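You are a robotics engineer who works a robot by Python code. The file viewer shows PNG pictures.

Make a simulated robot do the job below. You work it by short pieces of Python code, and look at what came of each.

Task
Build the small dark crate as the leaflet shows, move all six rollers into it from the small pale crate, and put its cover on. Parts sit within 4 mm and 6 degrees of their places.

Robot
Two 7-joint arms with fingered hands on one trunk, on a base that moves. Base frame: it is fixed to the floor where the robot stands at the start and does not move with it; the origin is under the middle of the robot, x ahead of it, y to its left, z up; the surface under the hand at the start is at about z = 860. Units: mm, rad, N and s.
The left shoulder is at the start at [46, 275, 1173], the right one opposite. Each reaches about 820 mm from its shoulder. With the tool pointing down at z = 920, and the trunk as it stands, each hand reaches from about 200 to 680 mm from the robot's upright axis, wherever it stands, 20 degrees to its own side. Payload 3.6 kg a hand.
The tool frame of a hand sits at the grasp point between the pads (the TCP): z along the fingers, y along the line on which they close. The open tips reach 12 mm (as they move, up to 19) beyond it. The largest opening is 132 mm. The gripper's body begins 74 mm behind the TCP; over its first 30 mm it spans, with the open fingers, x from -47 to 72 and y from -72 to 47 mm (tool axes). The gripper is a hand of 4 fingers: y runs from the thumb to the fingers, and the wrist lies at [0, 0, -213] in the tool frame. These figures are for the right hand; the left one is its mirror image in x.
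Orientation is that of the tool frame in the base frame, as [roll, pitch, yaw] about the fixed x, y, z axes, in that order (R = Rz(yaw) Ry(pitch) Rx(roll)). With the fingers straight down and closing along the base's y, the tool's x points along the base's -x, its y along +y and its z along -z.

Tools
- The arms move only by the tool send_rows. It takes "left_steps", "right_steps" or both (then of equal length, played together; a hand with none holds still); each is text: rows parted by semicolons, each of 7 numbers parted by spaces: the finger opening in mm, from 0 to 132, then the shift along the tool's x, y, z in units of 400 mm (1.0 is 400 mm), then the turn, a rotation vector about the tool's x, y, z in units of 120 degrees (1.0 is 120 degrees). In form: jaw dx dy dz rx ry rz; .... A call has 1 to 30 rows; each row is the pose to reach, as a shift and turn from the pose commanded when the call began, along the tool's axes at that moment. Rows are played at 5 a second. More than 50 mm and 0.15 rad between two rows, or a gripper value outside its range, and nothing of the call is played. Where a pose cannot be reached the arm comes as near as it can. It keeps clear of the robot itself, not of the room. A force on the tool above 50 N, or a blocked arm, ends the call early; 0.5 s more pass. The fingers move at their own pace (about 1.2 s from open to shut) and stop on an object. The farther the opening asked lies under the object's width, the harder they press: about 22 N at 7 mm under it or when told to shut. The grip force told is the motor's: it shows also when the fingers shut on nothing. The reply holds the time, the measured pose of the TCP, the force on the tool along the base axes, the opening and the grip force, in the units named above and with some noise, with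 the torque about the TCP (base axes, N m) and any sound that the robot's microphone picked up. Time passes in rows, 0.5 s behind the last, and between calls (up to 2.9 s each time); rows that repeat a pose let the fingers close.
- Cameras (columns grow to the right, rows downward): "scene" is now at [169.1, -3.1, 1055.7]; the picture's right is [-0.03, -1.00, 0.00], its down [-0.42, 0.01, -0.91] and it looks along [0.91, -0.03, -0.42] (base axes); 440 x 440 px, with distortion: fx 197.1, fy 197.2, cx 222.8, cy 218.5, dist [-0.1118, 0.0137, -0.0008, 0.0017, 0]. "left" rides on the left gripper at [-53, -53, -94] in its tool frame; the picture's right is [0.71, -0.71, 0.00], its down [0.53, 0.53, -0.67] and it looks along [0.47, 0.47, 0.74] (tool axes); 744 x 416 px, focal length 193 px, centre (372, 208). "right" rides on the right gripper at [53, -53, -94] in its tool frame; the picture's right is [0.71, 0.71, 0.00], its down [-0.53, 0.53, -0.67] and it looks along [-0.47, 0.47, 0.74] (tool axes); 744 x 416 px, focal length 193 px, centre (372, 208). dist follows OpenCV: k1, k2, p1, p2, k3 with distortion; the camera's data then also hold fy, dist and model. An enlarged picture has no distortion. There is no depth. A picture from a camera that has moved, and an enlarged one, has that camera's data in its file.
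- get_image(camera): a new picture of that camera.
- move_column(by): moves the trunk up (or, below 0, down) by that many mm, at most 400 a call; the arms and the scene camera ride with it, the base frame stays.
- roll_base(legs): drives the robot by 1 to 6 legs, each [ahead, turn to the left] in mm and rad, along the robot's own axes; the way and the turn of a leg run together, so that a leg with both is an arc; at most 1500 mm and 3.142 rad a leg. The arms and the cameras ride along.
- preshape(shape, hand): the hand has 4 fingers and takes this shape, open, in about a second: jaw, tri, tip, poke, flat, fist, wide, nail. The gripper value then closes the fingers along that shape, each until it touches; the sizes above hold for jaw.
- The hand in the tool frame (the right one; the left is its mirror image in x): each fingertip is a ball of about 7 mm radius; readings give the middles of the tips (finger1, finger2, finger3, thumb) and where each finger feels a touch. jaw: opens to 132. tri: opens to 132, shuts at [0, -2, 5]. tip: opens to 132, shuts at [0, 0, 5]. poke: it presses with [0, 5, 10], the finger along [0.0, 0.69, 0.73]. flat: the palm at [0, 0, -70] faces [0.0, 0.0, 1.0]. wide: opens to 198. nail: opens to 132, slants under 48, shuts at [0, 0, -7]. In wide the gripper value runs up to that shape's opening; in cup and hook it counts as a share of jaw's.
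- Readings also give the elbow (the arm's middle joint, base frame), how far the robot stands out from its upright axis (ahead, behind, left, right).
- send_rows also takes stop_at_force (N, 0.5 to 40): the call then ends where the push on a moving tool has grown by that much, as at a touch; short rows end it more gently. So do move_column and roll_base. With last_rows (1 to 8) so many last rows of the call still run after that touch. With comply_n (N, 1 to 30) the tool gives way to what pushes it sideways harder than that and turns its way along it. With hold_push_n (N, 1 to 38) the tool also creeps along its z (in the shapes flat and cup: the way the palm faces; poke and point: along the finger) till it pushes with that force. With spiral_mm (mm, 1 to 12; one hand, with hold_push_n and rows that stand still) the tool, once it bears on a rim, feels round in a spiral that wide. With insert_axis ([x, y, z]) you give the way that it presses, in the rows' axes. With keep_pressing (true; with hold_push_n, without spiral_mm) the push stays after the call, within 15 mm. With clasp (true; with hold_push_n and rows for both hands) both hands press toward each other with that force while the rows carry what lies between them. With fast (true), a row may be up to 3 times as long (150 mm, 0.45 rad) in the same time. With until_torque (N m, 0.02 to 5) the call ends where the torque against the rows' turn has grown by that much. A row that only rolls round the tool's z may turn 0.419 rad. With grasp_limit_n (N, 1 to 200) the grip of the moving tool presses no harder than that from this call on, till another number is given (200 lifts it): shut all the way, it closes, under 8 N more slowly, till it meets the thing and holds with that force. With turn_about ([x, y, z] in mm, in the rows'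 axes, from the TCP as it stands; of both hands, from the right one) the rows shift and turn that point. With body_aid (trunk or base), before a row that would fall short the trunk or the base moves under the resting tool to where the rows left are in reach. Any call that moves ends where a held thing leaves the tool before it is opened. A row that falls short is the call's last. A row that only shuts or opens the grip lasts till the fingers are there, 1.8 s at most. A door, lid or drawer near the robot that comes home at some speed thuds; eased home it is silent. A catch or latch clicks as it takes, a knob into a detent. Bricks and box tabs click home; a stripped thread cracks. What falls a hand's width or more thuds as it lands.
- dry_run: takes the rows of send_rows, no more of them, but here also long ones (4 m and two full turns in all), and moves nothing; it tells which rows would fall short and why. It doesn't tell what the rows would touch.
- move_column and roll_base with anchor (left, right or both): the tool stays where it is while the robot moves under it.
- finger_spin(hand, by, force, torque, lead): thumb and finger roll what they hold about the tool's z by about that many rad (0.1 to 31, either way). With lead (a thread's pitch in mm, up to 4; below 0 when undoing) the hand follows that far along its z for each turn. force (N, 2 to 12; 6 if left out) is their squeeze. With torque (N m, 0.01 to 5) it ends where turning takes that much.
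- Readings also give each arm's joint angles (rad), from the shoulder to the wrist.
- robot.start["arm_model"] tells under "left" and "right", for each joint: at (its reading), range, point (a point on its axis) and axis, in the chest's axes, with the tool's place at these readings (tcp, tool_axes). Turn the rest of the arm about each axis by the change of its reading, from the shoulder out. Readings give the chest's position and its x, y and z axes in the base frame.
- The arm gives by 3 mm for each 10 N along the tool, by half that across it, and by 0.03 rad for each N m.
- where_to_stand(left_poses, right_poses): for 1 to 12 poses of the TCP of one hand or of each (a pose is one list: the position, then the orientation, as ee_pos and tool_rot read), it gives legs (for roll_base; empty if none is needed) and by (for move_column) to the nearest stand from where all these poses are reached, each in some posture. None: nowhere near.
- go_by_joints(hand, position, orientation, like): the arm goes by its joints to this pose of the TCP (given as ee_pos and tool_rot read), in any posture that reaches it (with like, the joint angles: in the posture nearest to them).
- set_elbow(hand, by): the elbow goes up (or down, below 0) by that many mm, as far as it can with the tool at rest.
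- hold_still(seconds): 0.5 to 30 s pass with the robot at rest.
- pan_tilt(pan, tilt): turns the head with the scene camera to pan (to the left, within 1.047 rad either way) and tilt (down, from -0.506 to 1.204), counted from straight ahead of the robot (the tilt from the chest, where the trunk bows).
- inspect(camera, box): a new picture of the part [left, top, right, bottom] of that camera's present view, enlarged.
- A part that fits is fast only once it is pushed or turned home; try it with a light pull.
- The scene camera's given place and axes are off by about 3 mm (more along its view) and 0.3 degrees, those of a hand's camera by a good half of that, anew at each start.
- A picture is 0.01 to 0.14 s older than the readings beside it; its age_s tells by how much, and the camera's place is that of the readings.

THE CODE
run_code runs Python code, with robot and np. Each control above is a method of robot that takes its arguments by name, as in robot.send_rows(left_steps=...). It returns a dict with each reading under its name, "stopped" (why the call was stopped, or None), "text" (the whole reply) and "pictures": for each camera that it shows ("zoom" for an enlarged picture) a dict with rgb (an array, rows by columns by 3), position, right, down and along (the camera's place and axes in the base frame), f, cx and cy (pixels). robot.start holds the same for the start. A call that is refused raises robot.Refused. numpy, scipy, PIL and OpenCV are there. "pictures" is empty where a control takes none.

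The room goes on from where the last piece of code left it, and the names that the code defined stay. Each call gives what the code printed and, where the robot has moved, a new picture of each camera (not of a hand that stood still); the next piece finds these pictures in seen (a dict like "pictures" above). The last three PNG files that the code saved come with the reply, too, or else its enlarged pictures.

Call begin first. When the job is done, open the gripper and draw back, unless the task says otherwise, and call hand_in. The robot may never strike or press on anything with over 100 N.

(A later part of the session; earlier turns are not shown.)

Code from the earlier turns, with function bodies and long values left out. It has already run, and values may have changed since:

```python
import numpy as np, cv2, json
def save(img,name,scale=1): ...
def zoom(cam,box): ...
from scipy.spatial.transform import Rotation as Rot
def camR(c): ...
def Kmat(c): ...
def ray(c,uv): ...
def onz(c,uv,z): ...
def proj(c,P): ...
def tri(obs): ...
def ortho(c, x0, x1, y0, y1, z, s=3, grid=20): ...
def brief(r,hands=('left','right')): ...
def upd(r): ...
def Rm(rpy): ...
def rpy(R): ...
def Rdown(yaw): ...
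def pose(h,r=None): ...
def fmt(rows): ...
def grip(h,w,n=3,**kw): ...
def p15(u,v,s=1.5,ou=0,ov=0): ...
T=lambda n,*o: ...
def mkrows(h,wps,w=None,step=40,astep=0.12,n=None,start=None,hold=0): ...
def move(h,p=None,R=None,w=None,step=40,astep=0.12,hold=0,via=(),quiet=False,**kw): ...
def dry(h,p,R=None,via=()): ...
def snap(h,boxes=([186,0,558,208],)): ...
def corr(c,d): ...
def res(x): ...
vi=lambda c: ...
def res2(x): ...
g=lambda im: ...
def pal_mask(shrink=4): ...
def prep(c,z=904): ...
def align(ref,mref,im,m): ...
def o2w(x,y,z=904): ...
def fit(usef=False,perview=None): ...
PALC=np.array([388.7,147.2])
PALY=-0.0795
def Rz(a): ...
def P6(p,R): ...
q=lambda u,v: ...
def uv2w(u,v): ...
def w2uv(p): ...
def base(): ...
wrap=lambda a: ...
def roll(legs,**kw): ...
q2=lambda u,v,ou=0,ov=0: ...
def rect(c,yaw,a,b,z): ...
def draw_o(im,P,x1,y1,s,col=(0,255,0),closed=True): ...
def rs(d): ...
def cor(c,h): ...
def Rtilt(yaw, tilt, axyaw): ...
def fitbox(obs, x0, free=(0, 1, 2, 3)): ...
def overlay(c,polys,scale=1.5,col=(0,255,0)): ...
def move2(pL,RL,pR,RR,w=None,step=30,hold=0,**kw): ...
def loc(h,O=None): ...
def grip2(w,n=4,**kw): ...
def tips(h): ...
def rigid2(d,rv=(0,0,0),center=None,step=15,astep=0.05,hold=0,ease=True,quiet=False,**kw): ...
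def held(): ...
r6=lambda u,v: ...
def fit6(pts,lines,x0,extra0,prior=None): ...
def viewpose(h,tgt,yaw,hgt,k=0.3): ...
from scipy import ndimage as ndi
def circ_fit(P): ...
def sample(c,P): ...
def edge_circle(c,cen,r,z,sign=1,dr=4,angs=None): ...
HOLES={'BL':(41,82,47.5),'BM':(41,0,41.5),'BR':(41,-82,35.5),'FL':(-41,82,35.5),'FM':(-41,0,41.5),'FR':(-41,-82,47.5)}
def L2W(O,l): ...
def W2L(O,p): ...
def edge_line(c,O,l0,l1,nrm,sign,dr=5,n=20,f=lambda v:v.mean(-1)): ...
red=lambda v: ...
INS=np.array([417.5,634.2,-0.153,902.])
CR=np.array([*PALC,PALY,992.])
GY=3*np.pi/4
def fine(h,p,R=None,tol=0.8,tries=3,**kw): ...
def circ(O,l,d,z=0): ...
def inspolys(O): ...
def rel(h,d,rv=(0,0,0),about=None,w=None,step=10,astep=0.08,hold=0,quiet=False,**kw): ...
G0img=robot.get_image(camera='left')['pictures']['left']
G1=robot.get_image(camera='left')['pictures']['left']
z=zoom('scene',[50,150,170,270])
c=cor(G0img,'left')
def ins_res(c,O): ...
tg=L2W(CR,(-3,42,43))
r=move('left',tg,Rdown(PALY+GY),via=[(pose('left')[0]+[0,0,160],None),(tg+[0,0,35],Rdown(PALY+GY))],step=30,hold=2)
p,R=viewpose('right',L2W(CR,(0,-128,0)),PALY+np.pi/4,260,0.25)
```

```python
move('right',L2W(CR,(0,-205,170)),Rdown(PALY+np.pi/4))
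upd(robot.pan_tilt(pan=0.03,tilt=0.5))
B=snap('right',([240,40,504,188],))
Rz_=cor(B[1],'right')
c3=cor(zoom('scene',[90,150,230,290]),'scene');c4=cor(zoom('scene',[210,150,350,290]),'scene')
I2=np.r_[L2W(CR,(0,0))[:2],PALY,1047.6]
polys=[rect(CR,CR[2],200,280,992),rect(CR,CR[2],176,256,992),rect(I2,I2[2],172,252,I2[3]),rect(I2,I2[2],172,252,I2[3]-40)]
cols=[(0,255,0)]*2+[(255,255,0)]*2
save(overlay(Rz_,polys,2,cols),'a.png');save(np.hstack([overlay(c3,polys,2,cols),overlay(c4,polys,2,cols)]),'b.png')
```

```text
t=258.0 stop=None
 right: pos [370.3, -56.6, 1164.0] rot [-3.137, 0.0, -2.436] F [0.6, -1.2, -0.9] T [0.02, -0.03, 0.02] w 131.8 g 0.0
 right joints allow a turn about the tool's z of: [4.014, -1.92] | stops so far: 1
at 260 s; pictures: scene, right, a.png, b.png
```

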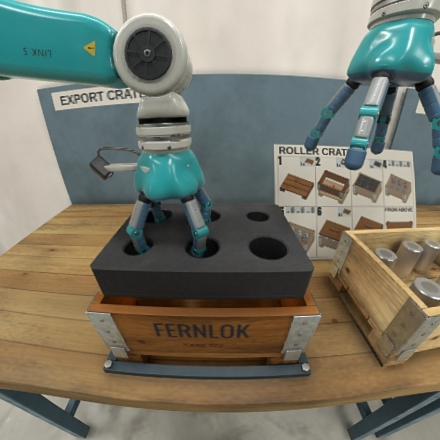

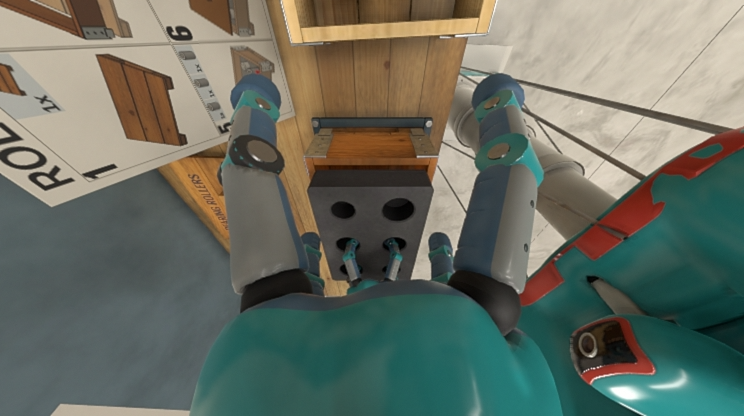

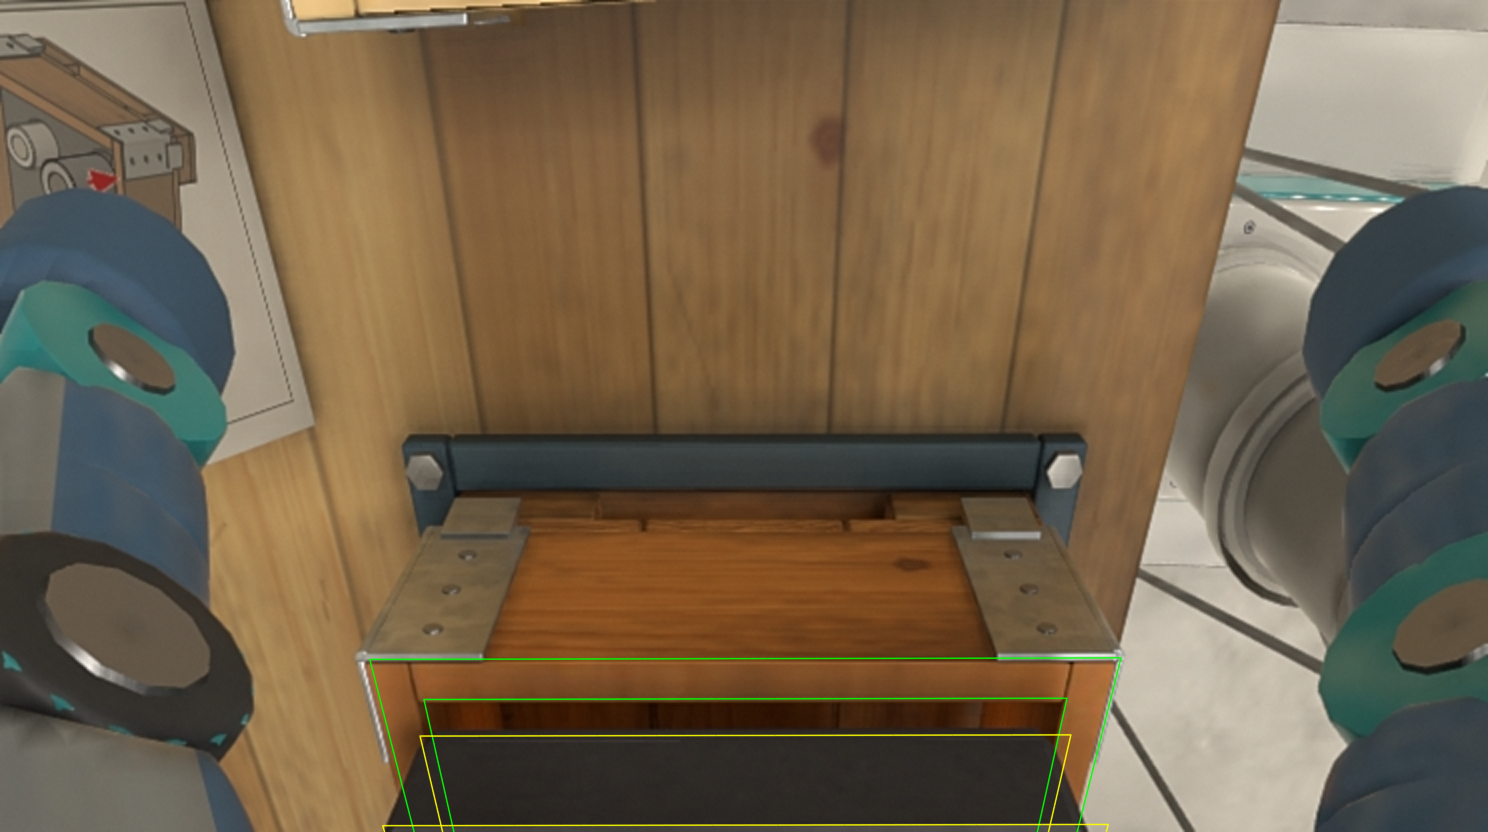

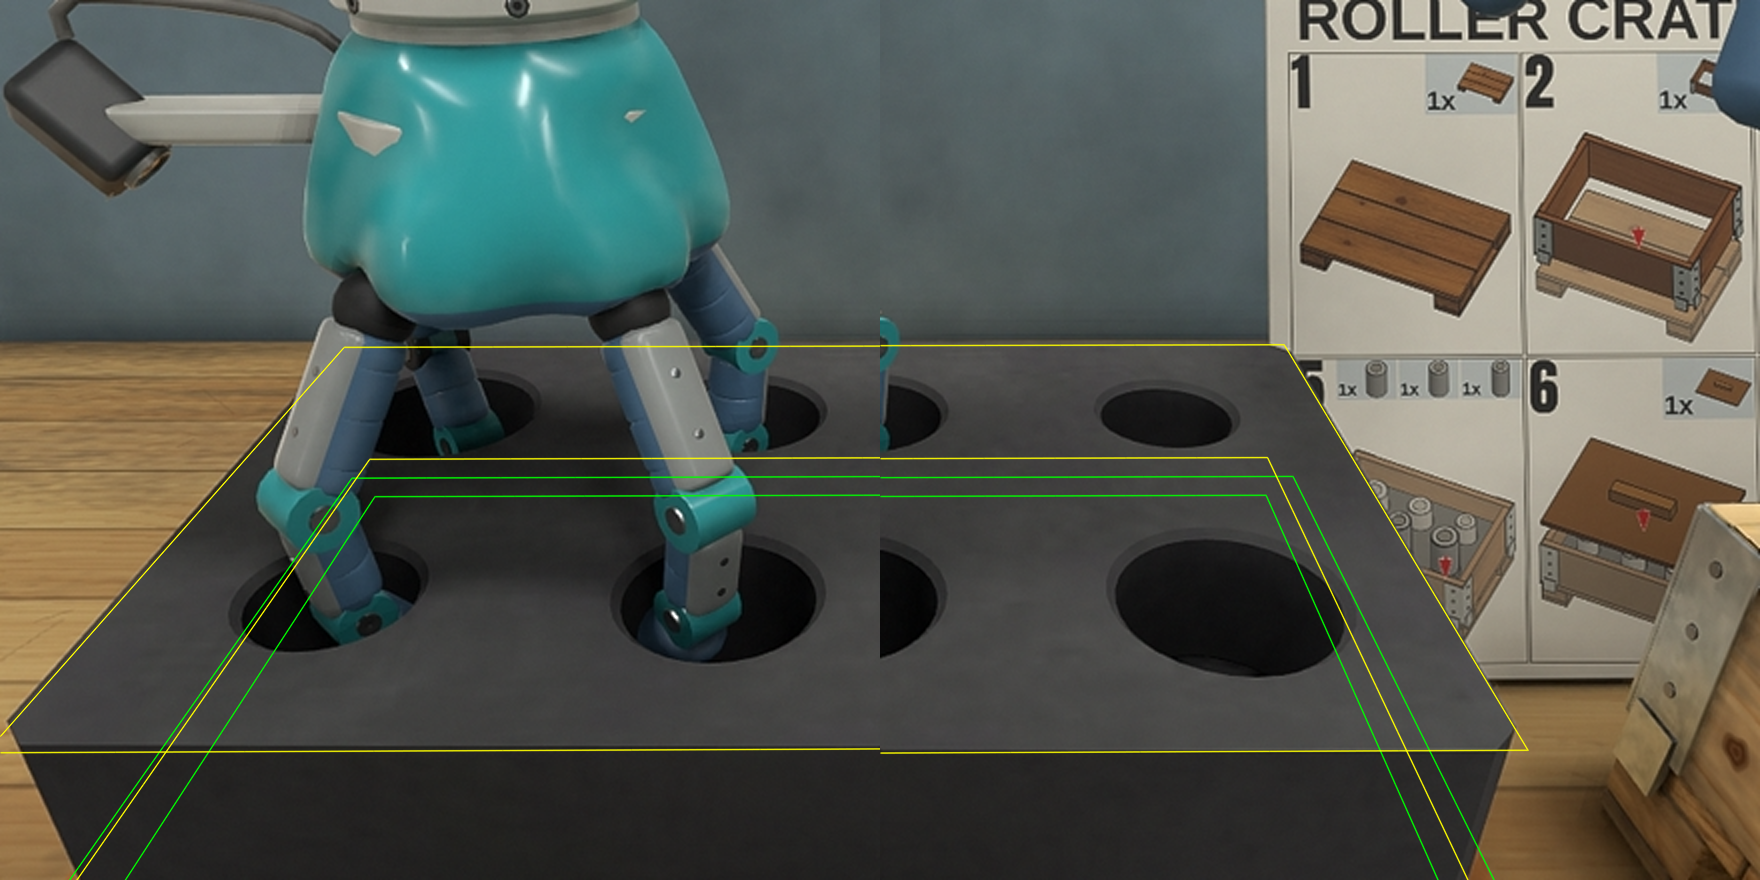

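```python
r=rel('left',[0,0,-11],step=6,hold=2)
def look_ins(dz):
    Rz_=cor(zoom('right',[290,140,450,230]),'right')
    c3=cor(zoom('scene',[75,260,155,340]),'scene');c4=cor(zoom('scene',[255,260,335,340]),'scene')
    I2=np.r_[L2W(CR,(0,0))[:2],PALY,dz]
    polys=[rect(CR,CR[2],200,280,992),rect(CR,CR[2],176,256,992),rect(I2,I2[2],172,252,I2[3]),rect(I2,I2[2],172,252,I2[3]-40)]
    cols=[(0,255,0)]*2+[(255,255,0)]*2
    br=lambda c:dict(c,rgb=(255*(c['rgb']/255.)**0.7).astype(np.uint8))
    save(overlay(br(Rz_),polys,2,cols),'a.png');save(np.hstack([overlay(br(c3),polys,2,cols),overlay(br(c4),polys,2,cols)]),'b.png')
    return Rz_,c3,c4
VV=look_ins(pose('left')[0][2]+12.6)
```

```text
t=261.1 stop=None
 left: pos [390.9, 188.1, 1024.7] rot [3.141, 0.0, -0.87] F [-0.9, 0.6, -1.0] T [0.07, -0.02, -0.01] w 67.9 g 22.0
 left joints allow a turn about the tool's z of: [5.236, -0.698] | stops so far: 1
at 261 s; pictures: scene, left, a.png, b.png
```

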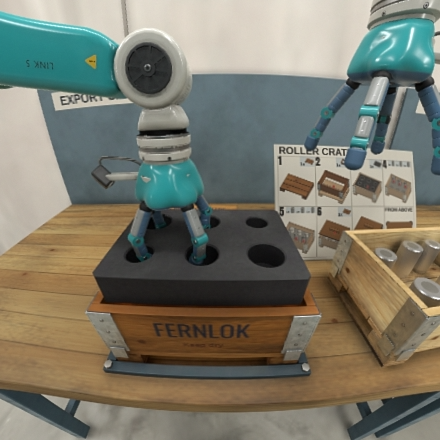

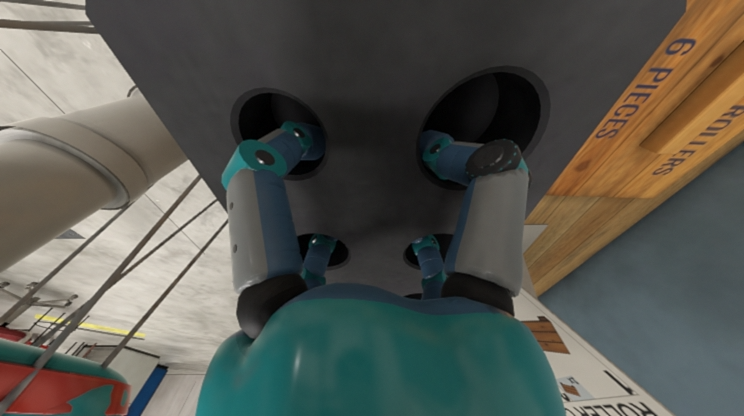

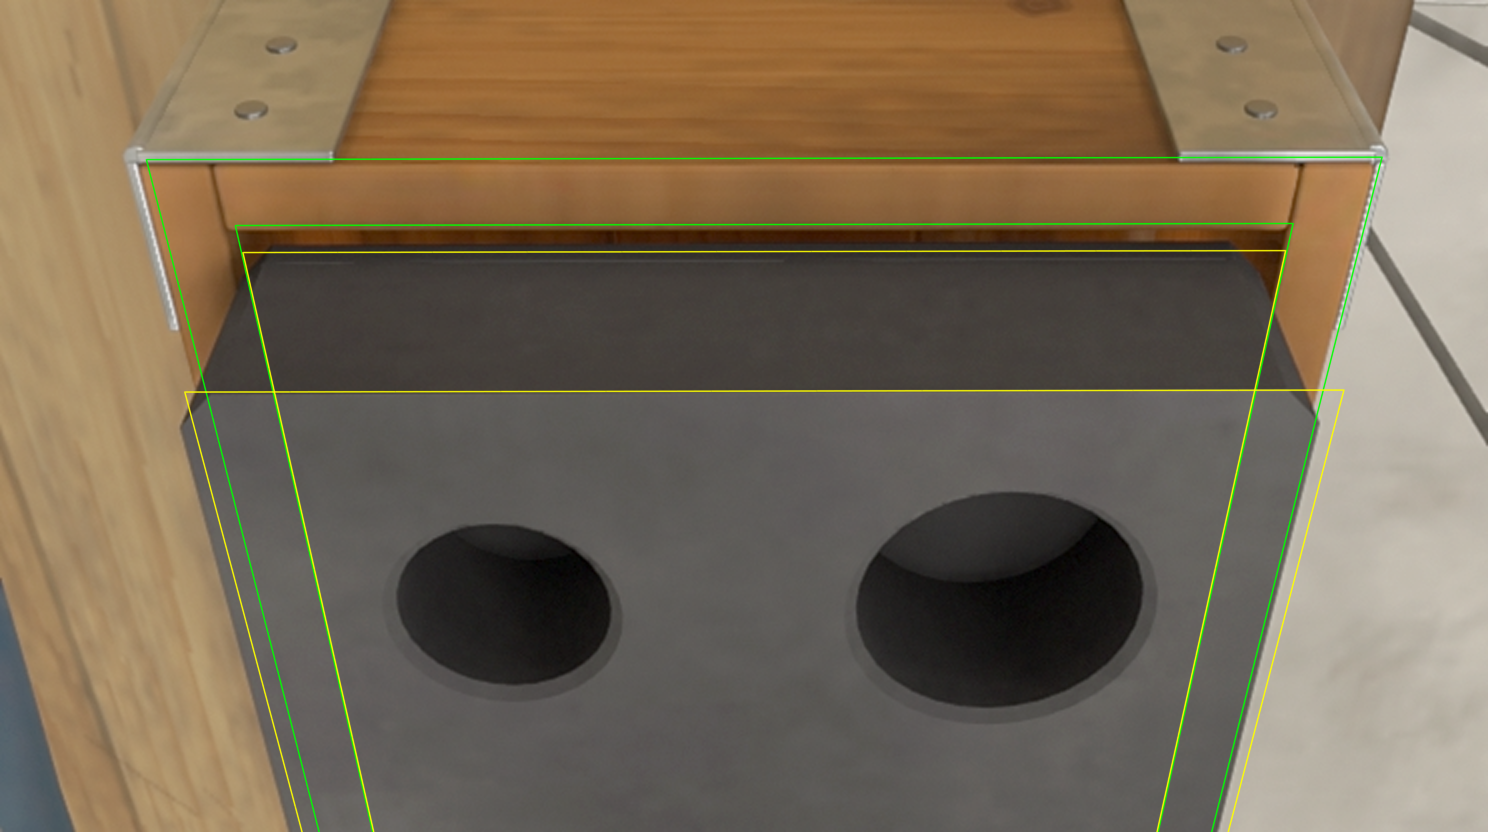

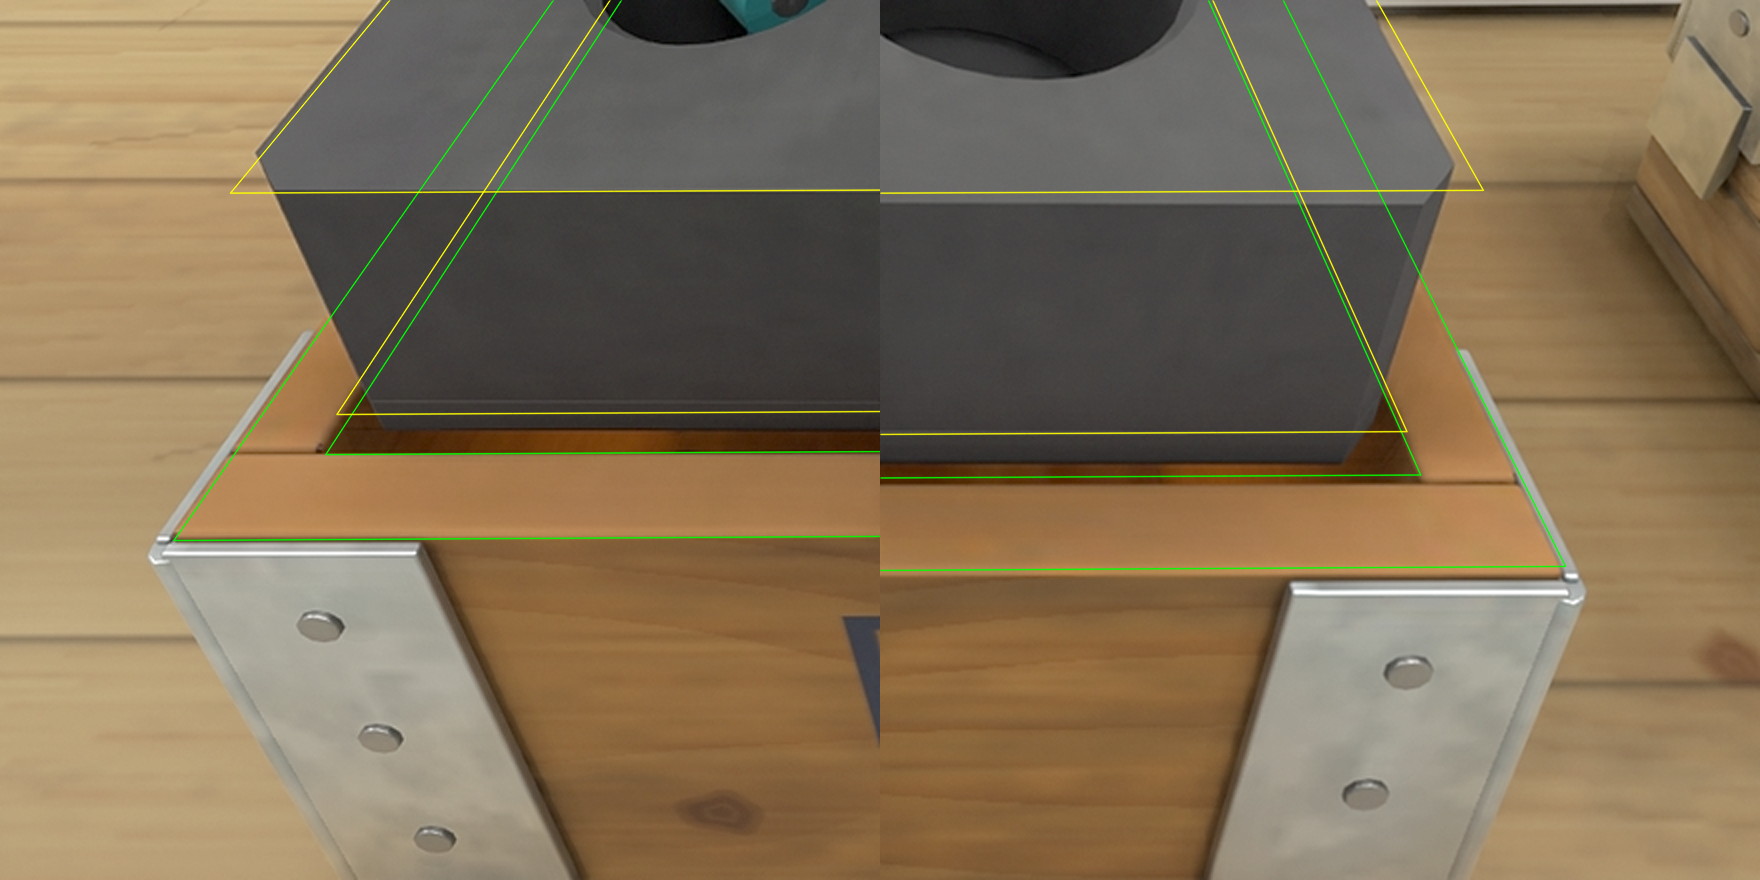

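```python
r=rel('left',Rz(PALY)@[-1.0,-0.8,0],hold=1,quiet=True)
r=rel('left',[0,0,-24],step=2,stop_at_force=4)
```

```text
t=264.9 stop=None
 left: pos [389.5, 186.5, 999.6] rot [3.141, 0.001, -0.87] F [0.5, -0.3, -1.3] T [0.04, -0.02, -0.03] w 67.9 g 21.7
 left joints allow a turn about the tool's z of: [5.236, -0.698] | stops so far: 1
at 265 s; pictures: scene, left
```

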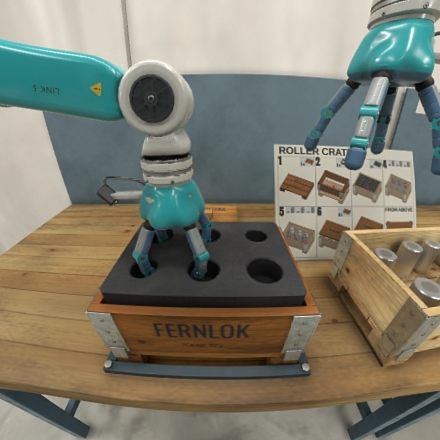

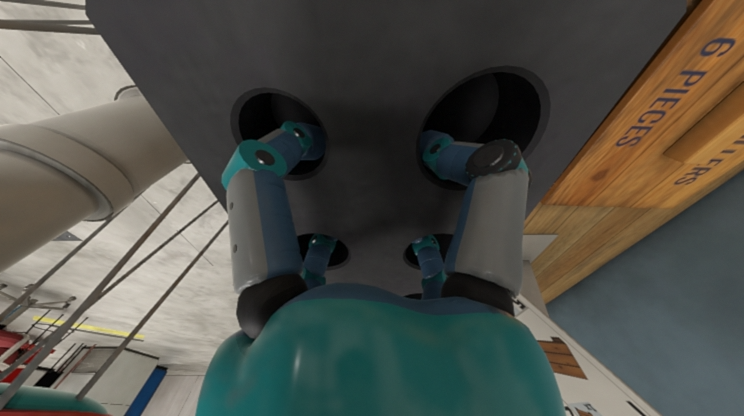

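```python
r=rel('left',[0,0,-56],step=5,stop_at_force=5)
if r['stopped'] is None:
    r=rel('left',[0,0,-18],step=2,stop_at_force=5)
```

```text
t=267.8 stop=None
 left: pos [389.7, 187.3, 944.3] rot [3.141, 0.0, -0.87] F [-0.1, 0.6, -1.1] T [0.07, 0.01, -0.01] w 67.7 g 22.0
 left joints allow a turn about the tool's z of: [5.236, -0.698] | stops so far: 1
t=269.8 stop=stopped in row 8 (left hand): the force on the tool changed by as much as was asked; the commanded pose now lies on the row's line, as far along as the tool got
 left: pos [388.7, 186.9, 933.7] rot [3.139, 0.0, -0.87] F [0.0, -0.3, -0.5] T [0.03, 0.02, 0.0] w 67.6 g 21.6
 left joints allow a turn about the tool's z of: [5.236, -0.698] | stops so far: 1 | stopped in row 8 (left hand): the force on the tool changed by as much as was asked; the commanded pose now lies on the row's line, as far along as the tool got
at 270 s; pictures: scene, left
```

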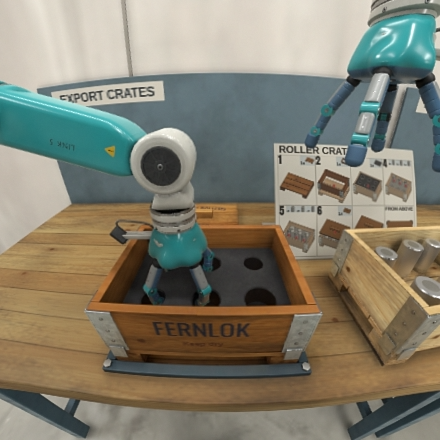

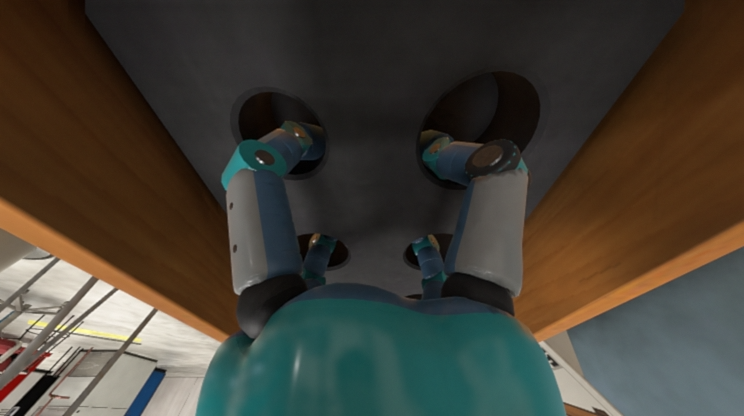

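```python
r=rel('left',[0,0,-1.5],step=1,hold=3);print(r['left_mean force'])
grip('left',80,2);r=grip('left',96,3);brief(r,('left',))
r=rel('left',[0,0,40],step=8)
r=rel('left',[0,0,110],step=30)
grip('left',132,2)
IV2=[]
for yaw,hg in ((2.27,280),(0.705,260)):
    p,R=viewpose('left',[*PALC,946],yaw,hg,0.3)
    r=move('left',p,R)
    if r['stopped'] is None: IV2.append(snap('left',([180,0,564,214],)))
I3=np.array([*PALC,PALY,946.])
save(np.vstack([overlay(cor(v[1],'left'),inspolys(I3)+[rect(CR,CR[2],176,256,992)]) for v in IV2]),'a.png')
```

```text
t=271.3 stop=None
 left: pos [388.7, 187.0, 933.5] rot [3.139, -0.002, -0.87] F [0.0, -1.9, 3.6] T [0.05, 0.03, -0.02] w 67.6 g 22.1
 left joints allow a turn about the tool's z of: [5.236, -0.698] | stops so far: 1
[-0.11, -0.81, 3.7]
t=278.5 stop=None
 left: pos [389.0, 187.5, 932.5] rot [3.141, 0.0, -0.87] F [-0.5, 1.4, -0.3] T [-0.01, -0.01, 0.03] w 91.3 g 0.0
 left joints allow a turn about the tool's z of: [5.236, -0.698] | stops so far: 1
t=279.9 stop=None
 left: pos [388.6, 188.3, 971.9] rot [3.141, -0.002, -0.869] F [-0.6, -0.4, 0.2] T [0.05, 0.03, -0.08] w 91.3 g 0.0
 left joints allow a turn about the tool's z of: [5.236, -0.698] | stops so far: 1
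t=281.1 stop=None
 left: pos [389.9, 185.6, 1080.7] rot [-3.137, 0.002, -0.869] F [-0.3, -0.3, 0.3] T [-0.02, -0.02, -0.02] w 91.3 g 0.0
 left joints allow a turn about the tool's z of: [5.236, -0.698] | stops so far: 1
t=283.3 stop=None
 left: pos [390.0, 157.0, 1131.8] rot [3.139, -0.003, -0.868] F [0.1, -0.2, 0.3] T [-0.01, 0.02, 0.0] w 130.8 g 0.1
 left joints allow a turn about the tool's z of: [5.236, -0.698] | stops so far: 1
t=286.9 stop=None
 left: pos [390.8, 147.4, 1112.4] rot [3.141, 0.0, -2.444] F [-0.4, 0.0, -0.1] T [-0.03, -0.02, 0.01] w 130.8 g 0.0
 left joints allow a turn about the tool's z of: [3.665, -2.269] | stops so far: 1
at 287 s; pictures: scene, left, a.png
```

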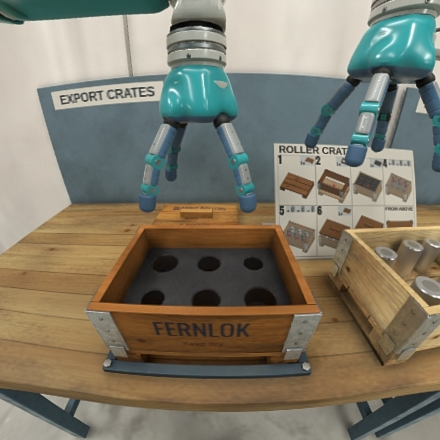

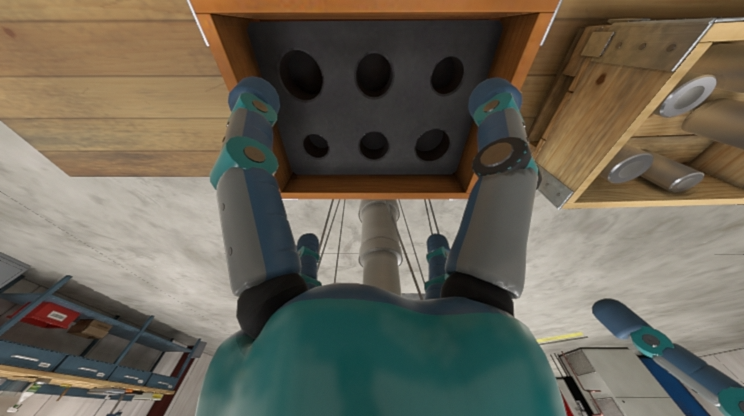

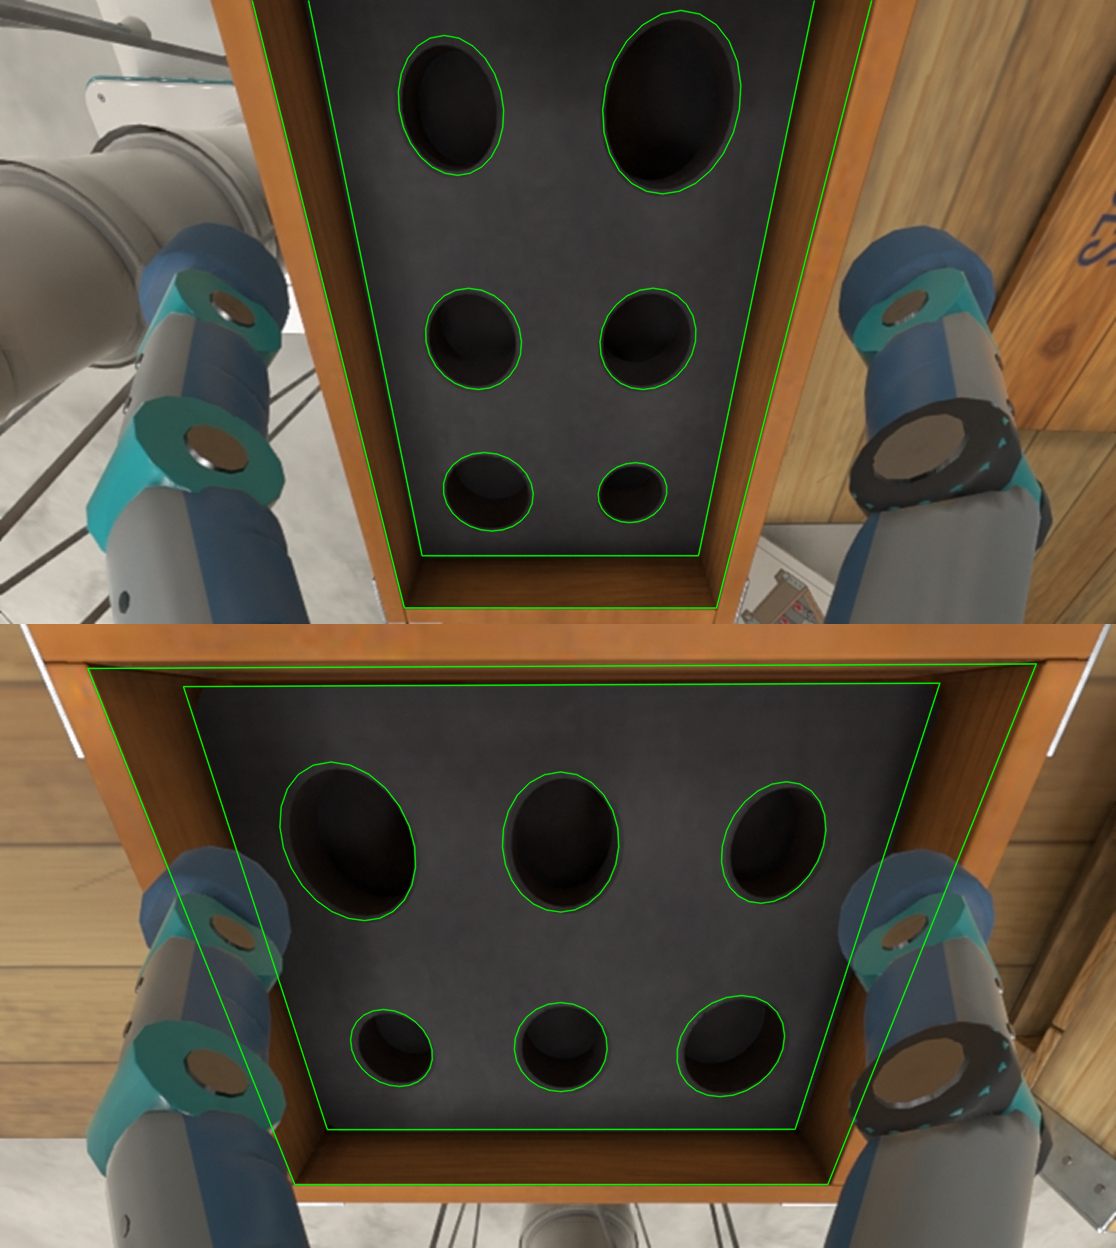

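```python
move('left',[400,520,1200],Rdown(1.2),via=[([400,200,1200],None)])
RV=[]
for yaw in (0.705,-0.865,2.27):
    p,R=viewpose('right',[345,-265,975],yaw,300,0.3)
    r=move('right',p,R,via=[(pose('right')[0]*[1,1,0]+[0,0,1190],None)])
    if r['stopped'] is None: RV.append(snap('right',([200,0,544,192],)))
save(np.vstack([ortho(cor(v[1],'right'),220,480,-440,-100,975,s=2) for v in RV]),'a.png')
save(np.vstack([v[1]['rgb'] for v in RV]),'b.png',1.3)
```

```text
t=290.0 stop=None
 left: pos [397.1, 520.4, 1199.0] rot [3.14, 0.003, -1.942] F [0.0, -0.2, -0.4] T [0.04, -0.01, 0.01] w 130.8 g 0.1
 left joints allow a turn about the tool's z of: [3.316, -2.443] | stops so far: 1
t=291.9 stop=None
 right: pos [344.4, -281.2, 1180.5] rot [3.139, 0.004, -2.435] F [0.3, 1.0, 0.7] T [-0.04, 0.01, -0.01] w 131.8 g 0.1
 right joints allow a turn about the tool's z of: [4.712, -1.222] | stops so far: 1
t=295.8 stop=None
 right: pos [331.4, -262.9, 1180.1] rot [-3.141, 0.004, 2.275] F [0.2, 0.0, 0.1] T [-0.03, 0.01, 0.04] w 131.8 g 0.1
 right joints allow a turn about the tool's z of: [2.967, -2.967] | stops so far: 1
t=302.3 stop=None
 right: pos [356.9, -266.3, 1181.3] rot [3.139, 0.003, -1.042] F [-0.2, -0.3, 0.1] T [0.01, -0.01, -0.01] w 131.8 g 0.1
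 right hand out of reach, approached as far as the arm can: row 27 (row 27: joint 6, 7 at its end (1 is at the shoulder); short by 2.0 mm and 0.052 rad) | right joints allow a turn about the tool's z of: [5.934, 0.0] | stops so far: 1
at 303 s; pictures: scene, right, left, a.png, b.png
```

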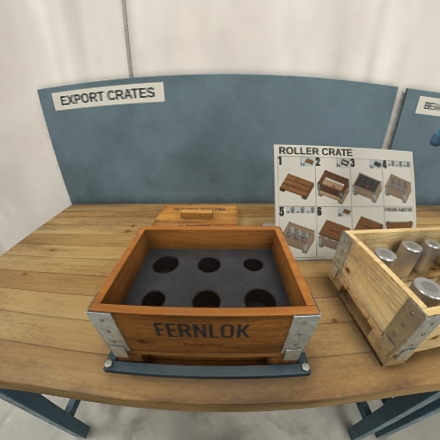

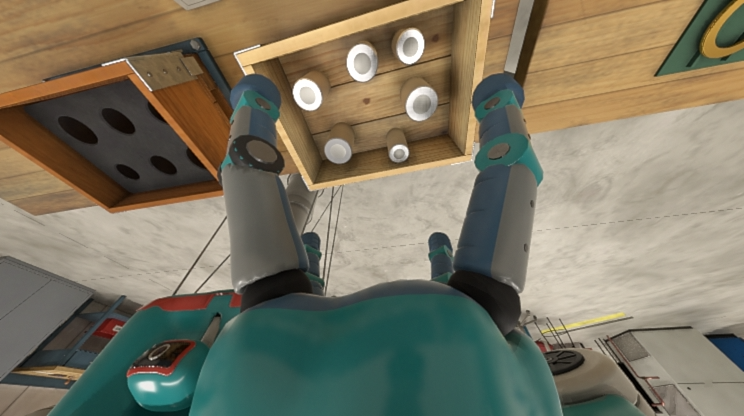

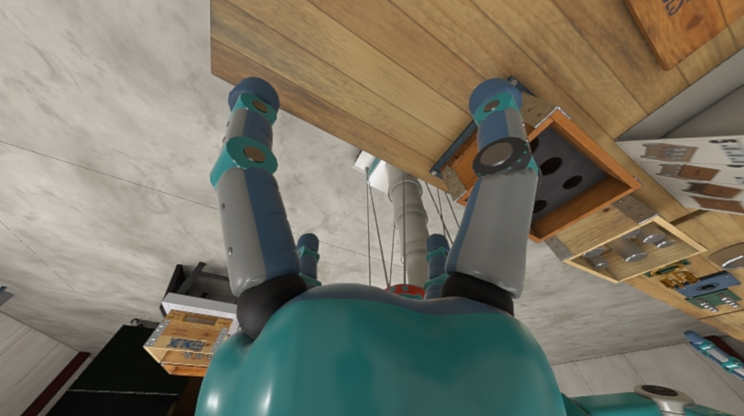

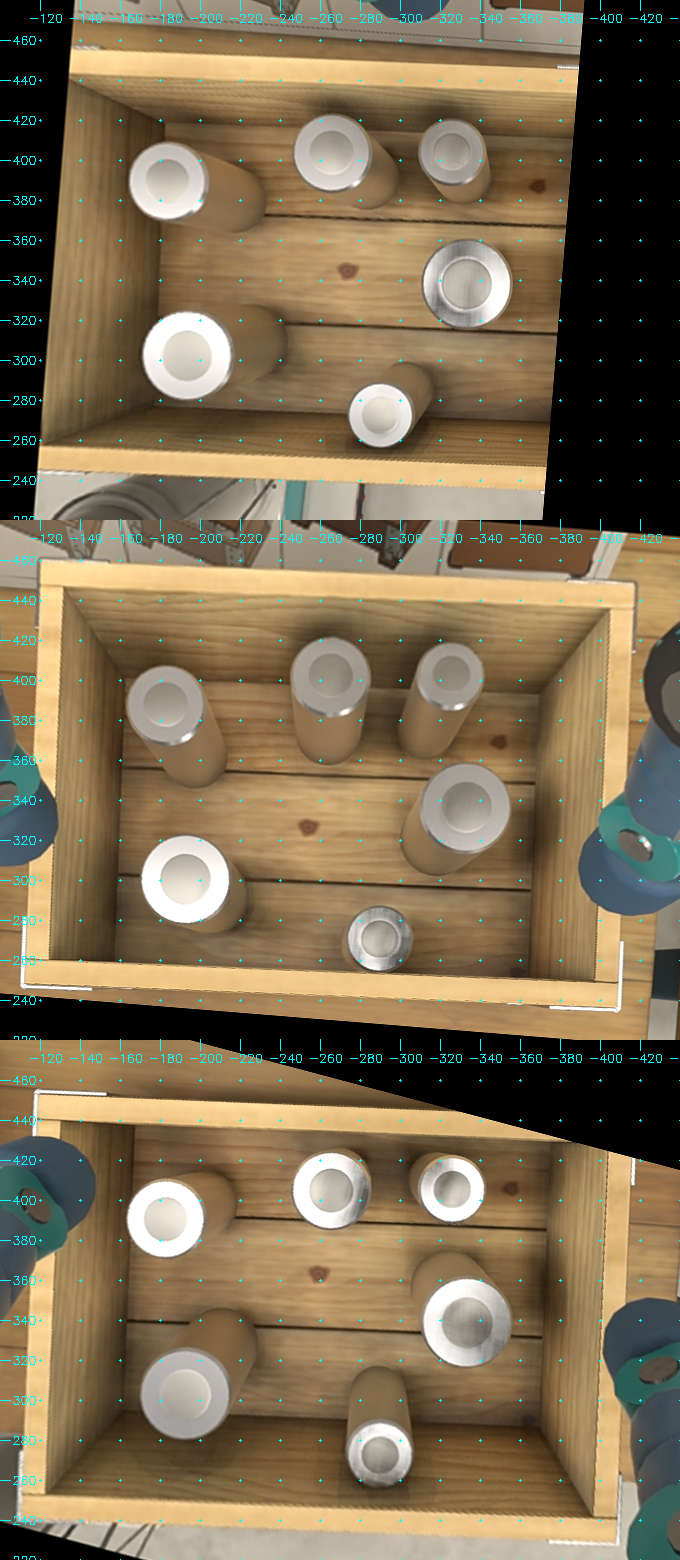

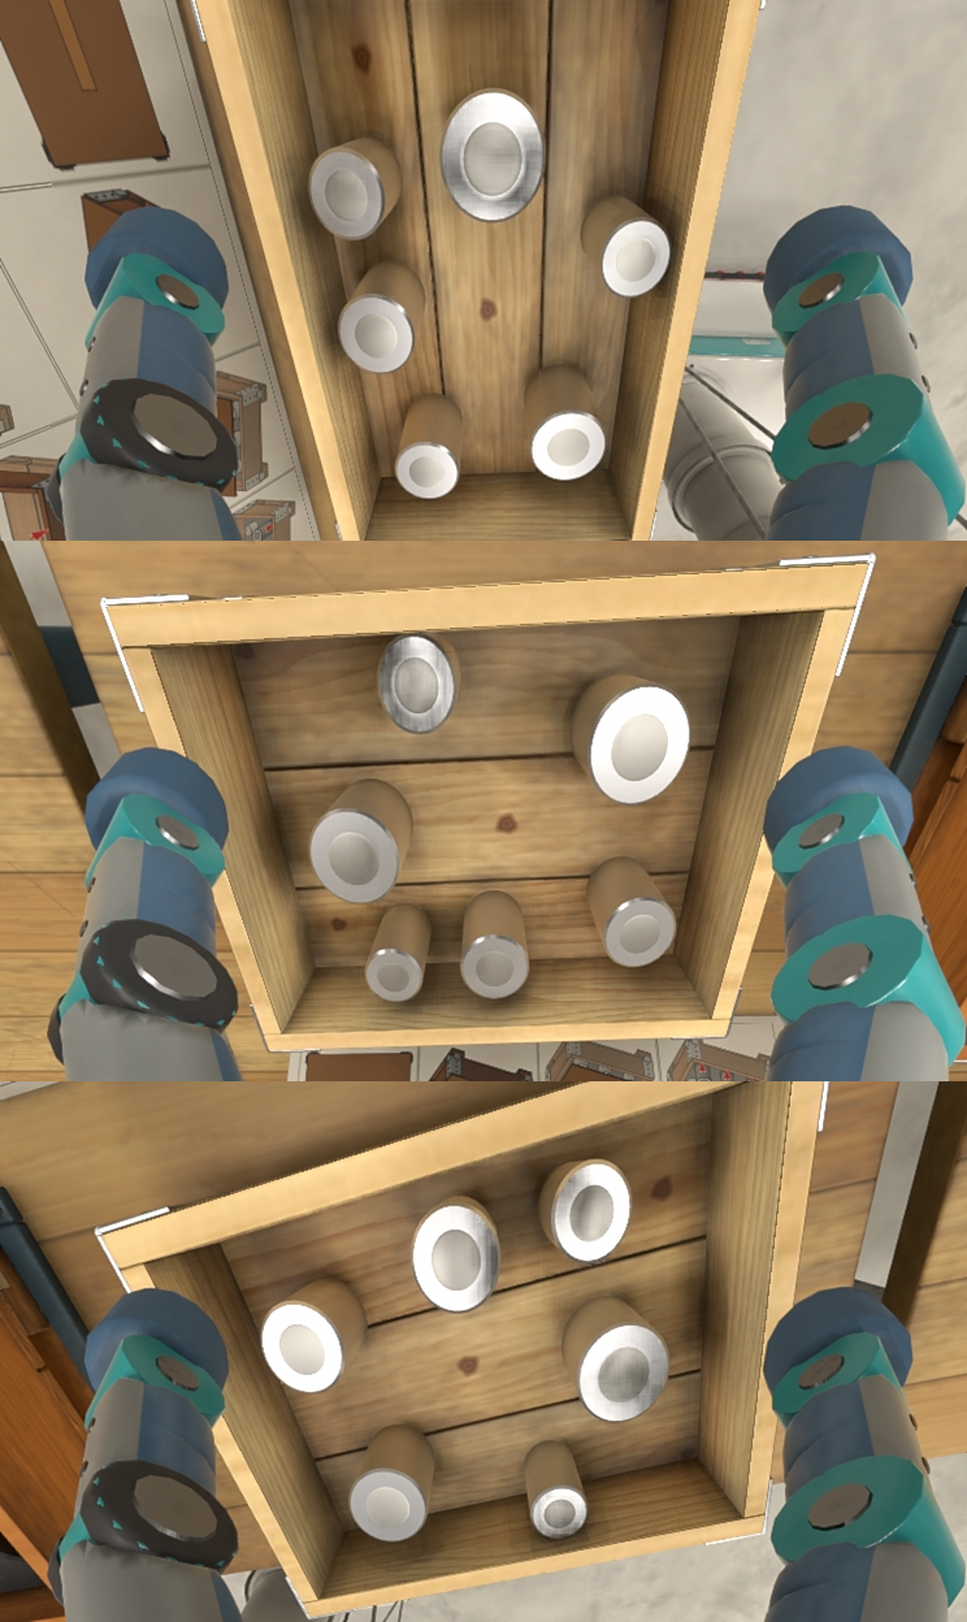

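```python
RV.append(snap('right',([240,0,544,170],)))
ROL={'M1':[389.5,-183,38],'M2':[403.5,-265.5,38],'S1':[404,-325.5,32],'L1':[338,-333,44],'L2':[302,-193,44],'S2':[272.5,-289.5,32]}
def sat(v): return (v[...,0]-v[...,2])/(v.sum(-1)+30)
def top_circle(c,cen,d,z,dr=5):
    an=np.linspace(0,2*np.pi,72,endpoint=False);rr=np.arange(d/2-dr,d/2+dr,0.1)
    D=np.c_[np.cos(an),np.sin(an)];P=np.concatenate([np.array(cen[:2])+D[:,None]*rr[None,:,None],np.full((len(an),len(rr),1),z)],2)
    v=sat(sample(c,P));ok=~np.isnan(v).any(1)
    if ok.sum()<50: return None
    gr=ndi.gaussian_filter1d(v[ok],4,axis=1,order=1);k=gr.argmax(1)
    return circ_fit(np.array(cen[:2])+D[ok]*rr[k][:,None])
for n,(x,y,d) in ROL.items():
    ob=[];ds=[]
    for v in RV:
        c=cor(v[1],'right');o=top_circle(c,(x,y),d,970)
        ob.append((c,proj(c,[*o[0][:2],970])[0]));ds.append((round(2*o[0][2],1),round(o[1],2)))
    P,e=tri(ob);print(n,P,e,ds)
c=[cor(v[1],'right') for v in RV]
t13=lambda u,v,k:p15(u,v,1.3,0,k*416*1.3)
obs=[(c[1],(-88,-128,0),t13(153,646,1)),(c[1],(-88,128,0),t13(826,609,1)),(c[1],(88,-128,0),t13(283,1033,1)),(c[1],(88,128,0),t13(713,1019,1)),
(c[2],(88,128,0),t13(147,1263,2)),(c[2],(-88,128,0),t13(321,1598,2)),(c[2],(-88,-128,0),t13(747,1517,2))]
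PALE=fitbox(obs,[346,-263,-0.04,991])
```

```text
M1 [ 389.53 -181.42  970.31] [0.39, 0.49, 0.4, 0.32] [(np.float64(41.3), np.float64(0.35)), (np.float64(41.2), np.float64(0.24)), (np.float64(39.3), np.float64(0.65)), (np.float64(39.3), np.float64(0.63))]
M2 [ 404.05 -265.25  970.24] [0.45, 0.34, 0.09, 0.21] [(np.float64(40.2), np.float64(0.42)), (np.float64(41.1), np.float64(0.35)), (np.float64(38.9), np.float64(0.94)), (np.float64(38.9), np.float64(0.67))]
S1 [ 403.99 -325.96  971.41] [0.5, 0.36, 0.21, 0.22] [(np.float64(34.6), np.float64(0.83)), (np.float64(34.9), np.float64(0.61)), (np.float64(34.0), np.float64(0.79)), (np.float64(33.8), np.float64(0.72))]
L1 [ 337.36 -333.63  971.14] [0.85, 0.57, 0.36, 0.44] [(np.float64(44.7), np.float64(0.58)), (np.float64(46.3), np.float64(0.42)), (np.float64(45.2), np.float64(0.43)), (np.float64(45.1), np.float64(0.52))]
L2 [ 301.28 -191.84  970.69] [0.38, 0.24, 0.09, 0.21] [(np.float64(47.3), np.float64(0.45)), (np.float64(45.4), np.float64(0.45)), (np.float64(47.4), np.float64(0.49)), (np.float64(47.3), np.float64(0.43))]
S2 [ 271.1  -289.89  970.98] [0.6, 0.39, 0.25, 0.24] [(np.float64(33.1), np.float64(0.7)), (np.float64(32.7), np.float64(0.35)), (np.float64(35.0), np.float64(0.75)), (np.float64(34.9), np.float64(0.79))]
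fit [ 343.78 -264.27] -0.0404 990.5 res [1.2  2.01 0.64 2.47 1.99 1.4  3.97]
at 303 s; pictures: scene, 377_zoom.png
```

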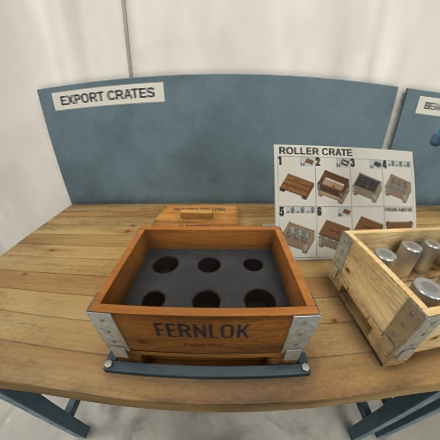

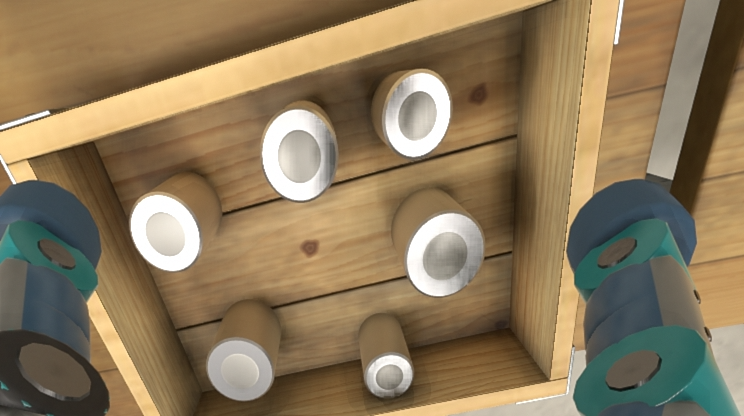

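```python
move('right',[400,60,1190],Rdown(0.15),via=[([380,-200,1200],Rdown(0.7))])
upd(robot.pan_tilt(pan=-0.2,tilt=0.0))
def toolview(c,h,axis,s=4,r0=-110,r1=110,z0=-120,z1=25):
    p,R=pose(h);rr=np.arange(r1,r0,-1/s);zz=np.arange(z0,z1,1/s)
    e=R[:,axis];P=p+rr[None,:,None]*e+zz[:,None,None]*R[:,2]
    im=np.nan_to_num(sample(c,P)).astype(np.uint8).copy()
    for r_ in range(-100,101,10):
        for z_ in range(-110,21,10): cv2.circle(im,(int((r1-r_)*s),int((z_-z0)*s)),2 if (r_%50==0 and z_%50==0) else 1,(255,255,0) if r_ and z_ else (255,0,0),-1)
    return im
ims=[]
for w in (56,44,32):
    r=grip('right',w,3);c=robot.get_image(camera='scene')['pictures']['scene']
    u,v=proj(c,pose('right')[0]+[0,0,45])[0]
    ims.append(toolview(cor(zoom('scene',[u-90,v-90,u+90,v+90]),'scene'),'right',1,r0=-90,r1=90));print(r['right_fingertips'])
upd(robot.preshape(shape='tip',hand='right'));r=grip('right',44,3);print(r['right_fingertips'])
ims.append(toolview(cor(zoom('scene',[u-90,v-90,u+90,v+90]),'scene'),'right',1,r0=-90,r1=90))
save(np.vstack([np.hstack(ims[:2]),np.hstack(ims[2:])]),'a.png')
```

```text
t=307.6 stop=None
 right: pos [403.1, 60.5, 1191.6] rot [-3.137, 0.006, -2.999] F [0.0, 1.0, 0.2] T [0.01, -0.02, 0.01] w 131.8 g 0.0
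 right joints allow a turn about the tool's z of: [3.491, -2.443] | stops so far: 1
[[34.7, 0.8, 4.7], [0.7, 34.1, 4.9], [-33.5, 0.0, 5.2], [0.0, -34.8, 5.5]]
[[29.2, 0.2, 4.6], [1.1, 28.7, 5.3], [-28.9, -0.8, 5.8], [0.2, -28.6, 4.4]]
[[22.6, 0.1, 5.0], [0.0, 22.1, 4.5], [-22.4, 0.4, 4.6], [0.7, -22.0, 5.1]]
[[95.8, 0.2, -7.4], [-0.1, 27.5, 5.4], [-96.3, 0.0, -9.2], [-0.3, -29.2, 5.0]]
at 317 s; pictures: scene, right, a.png
```

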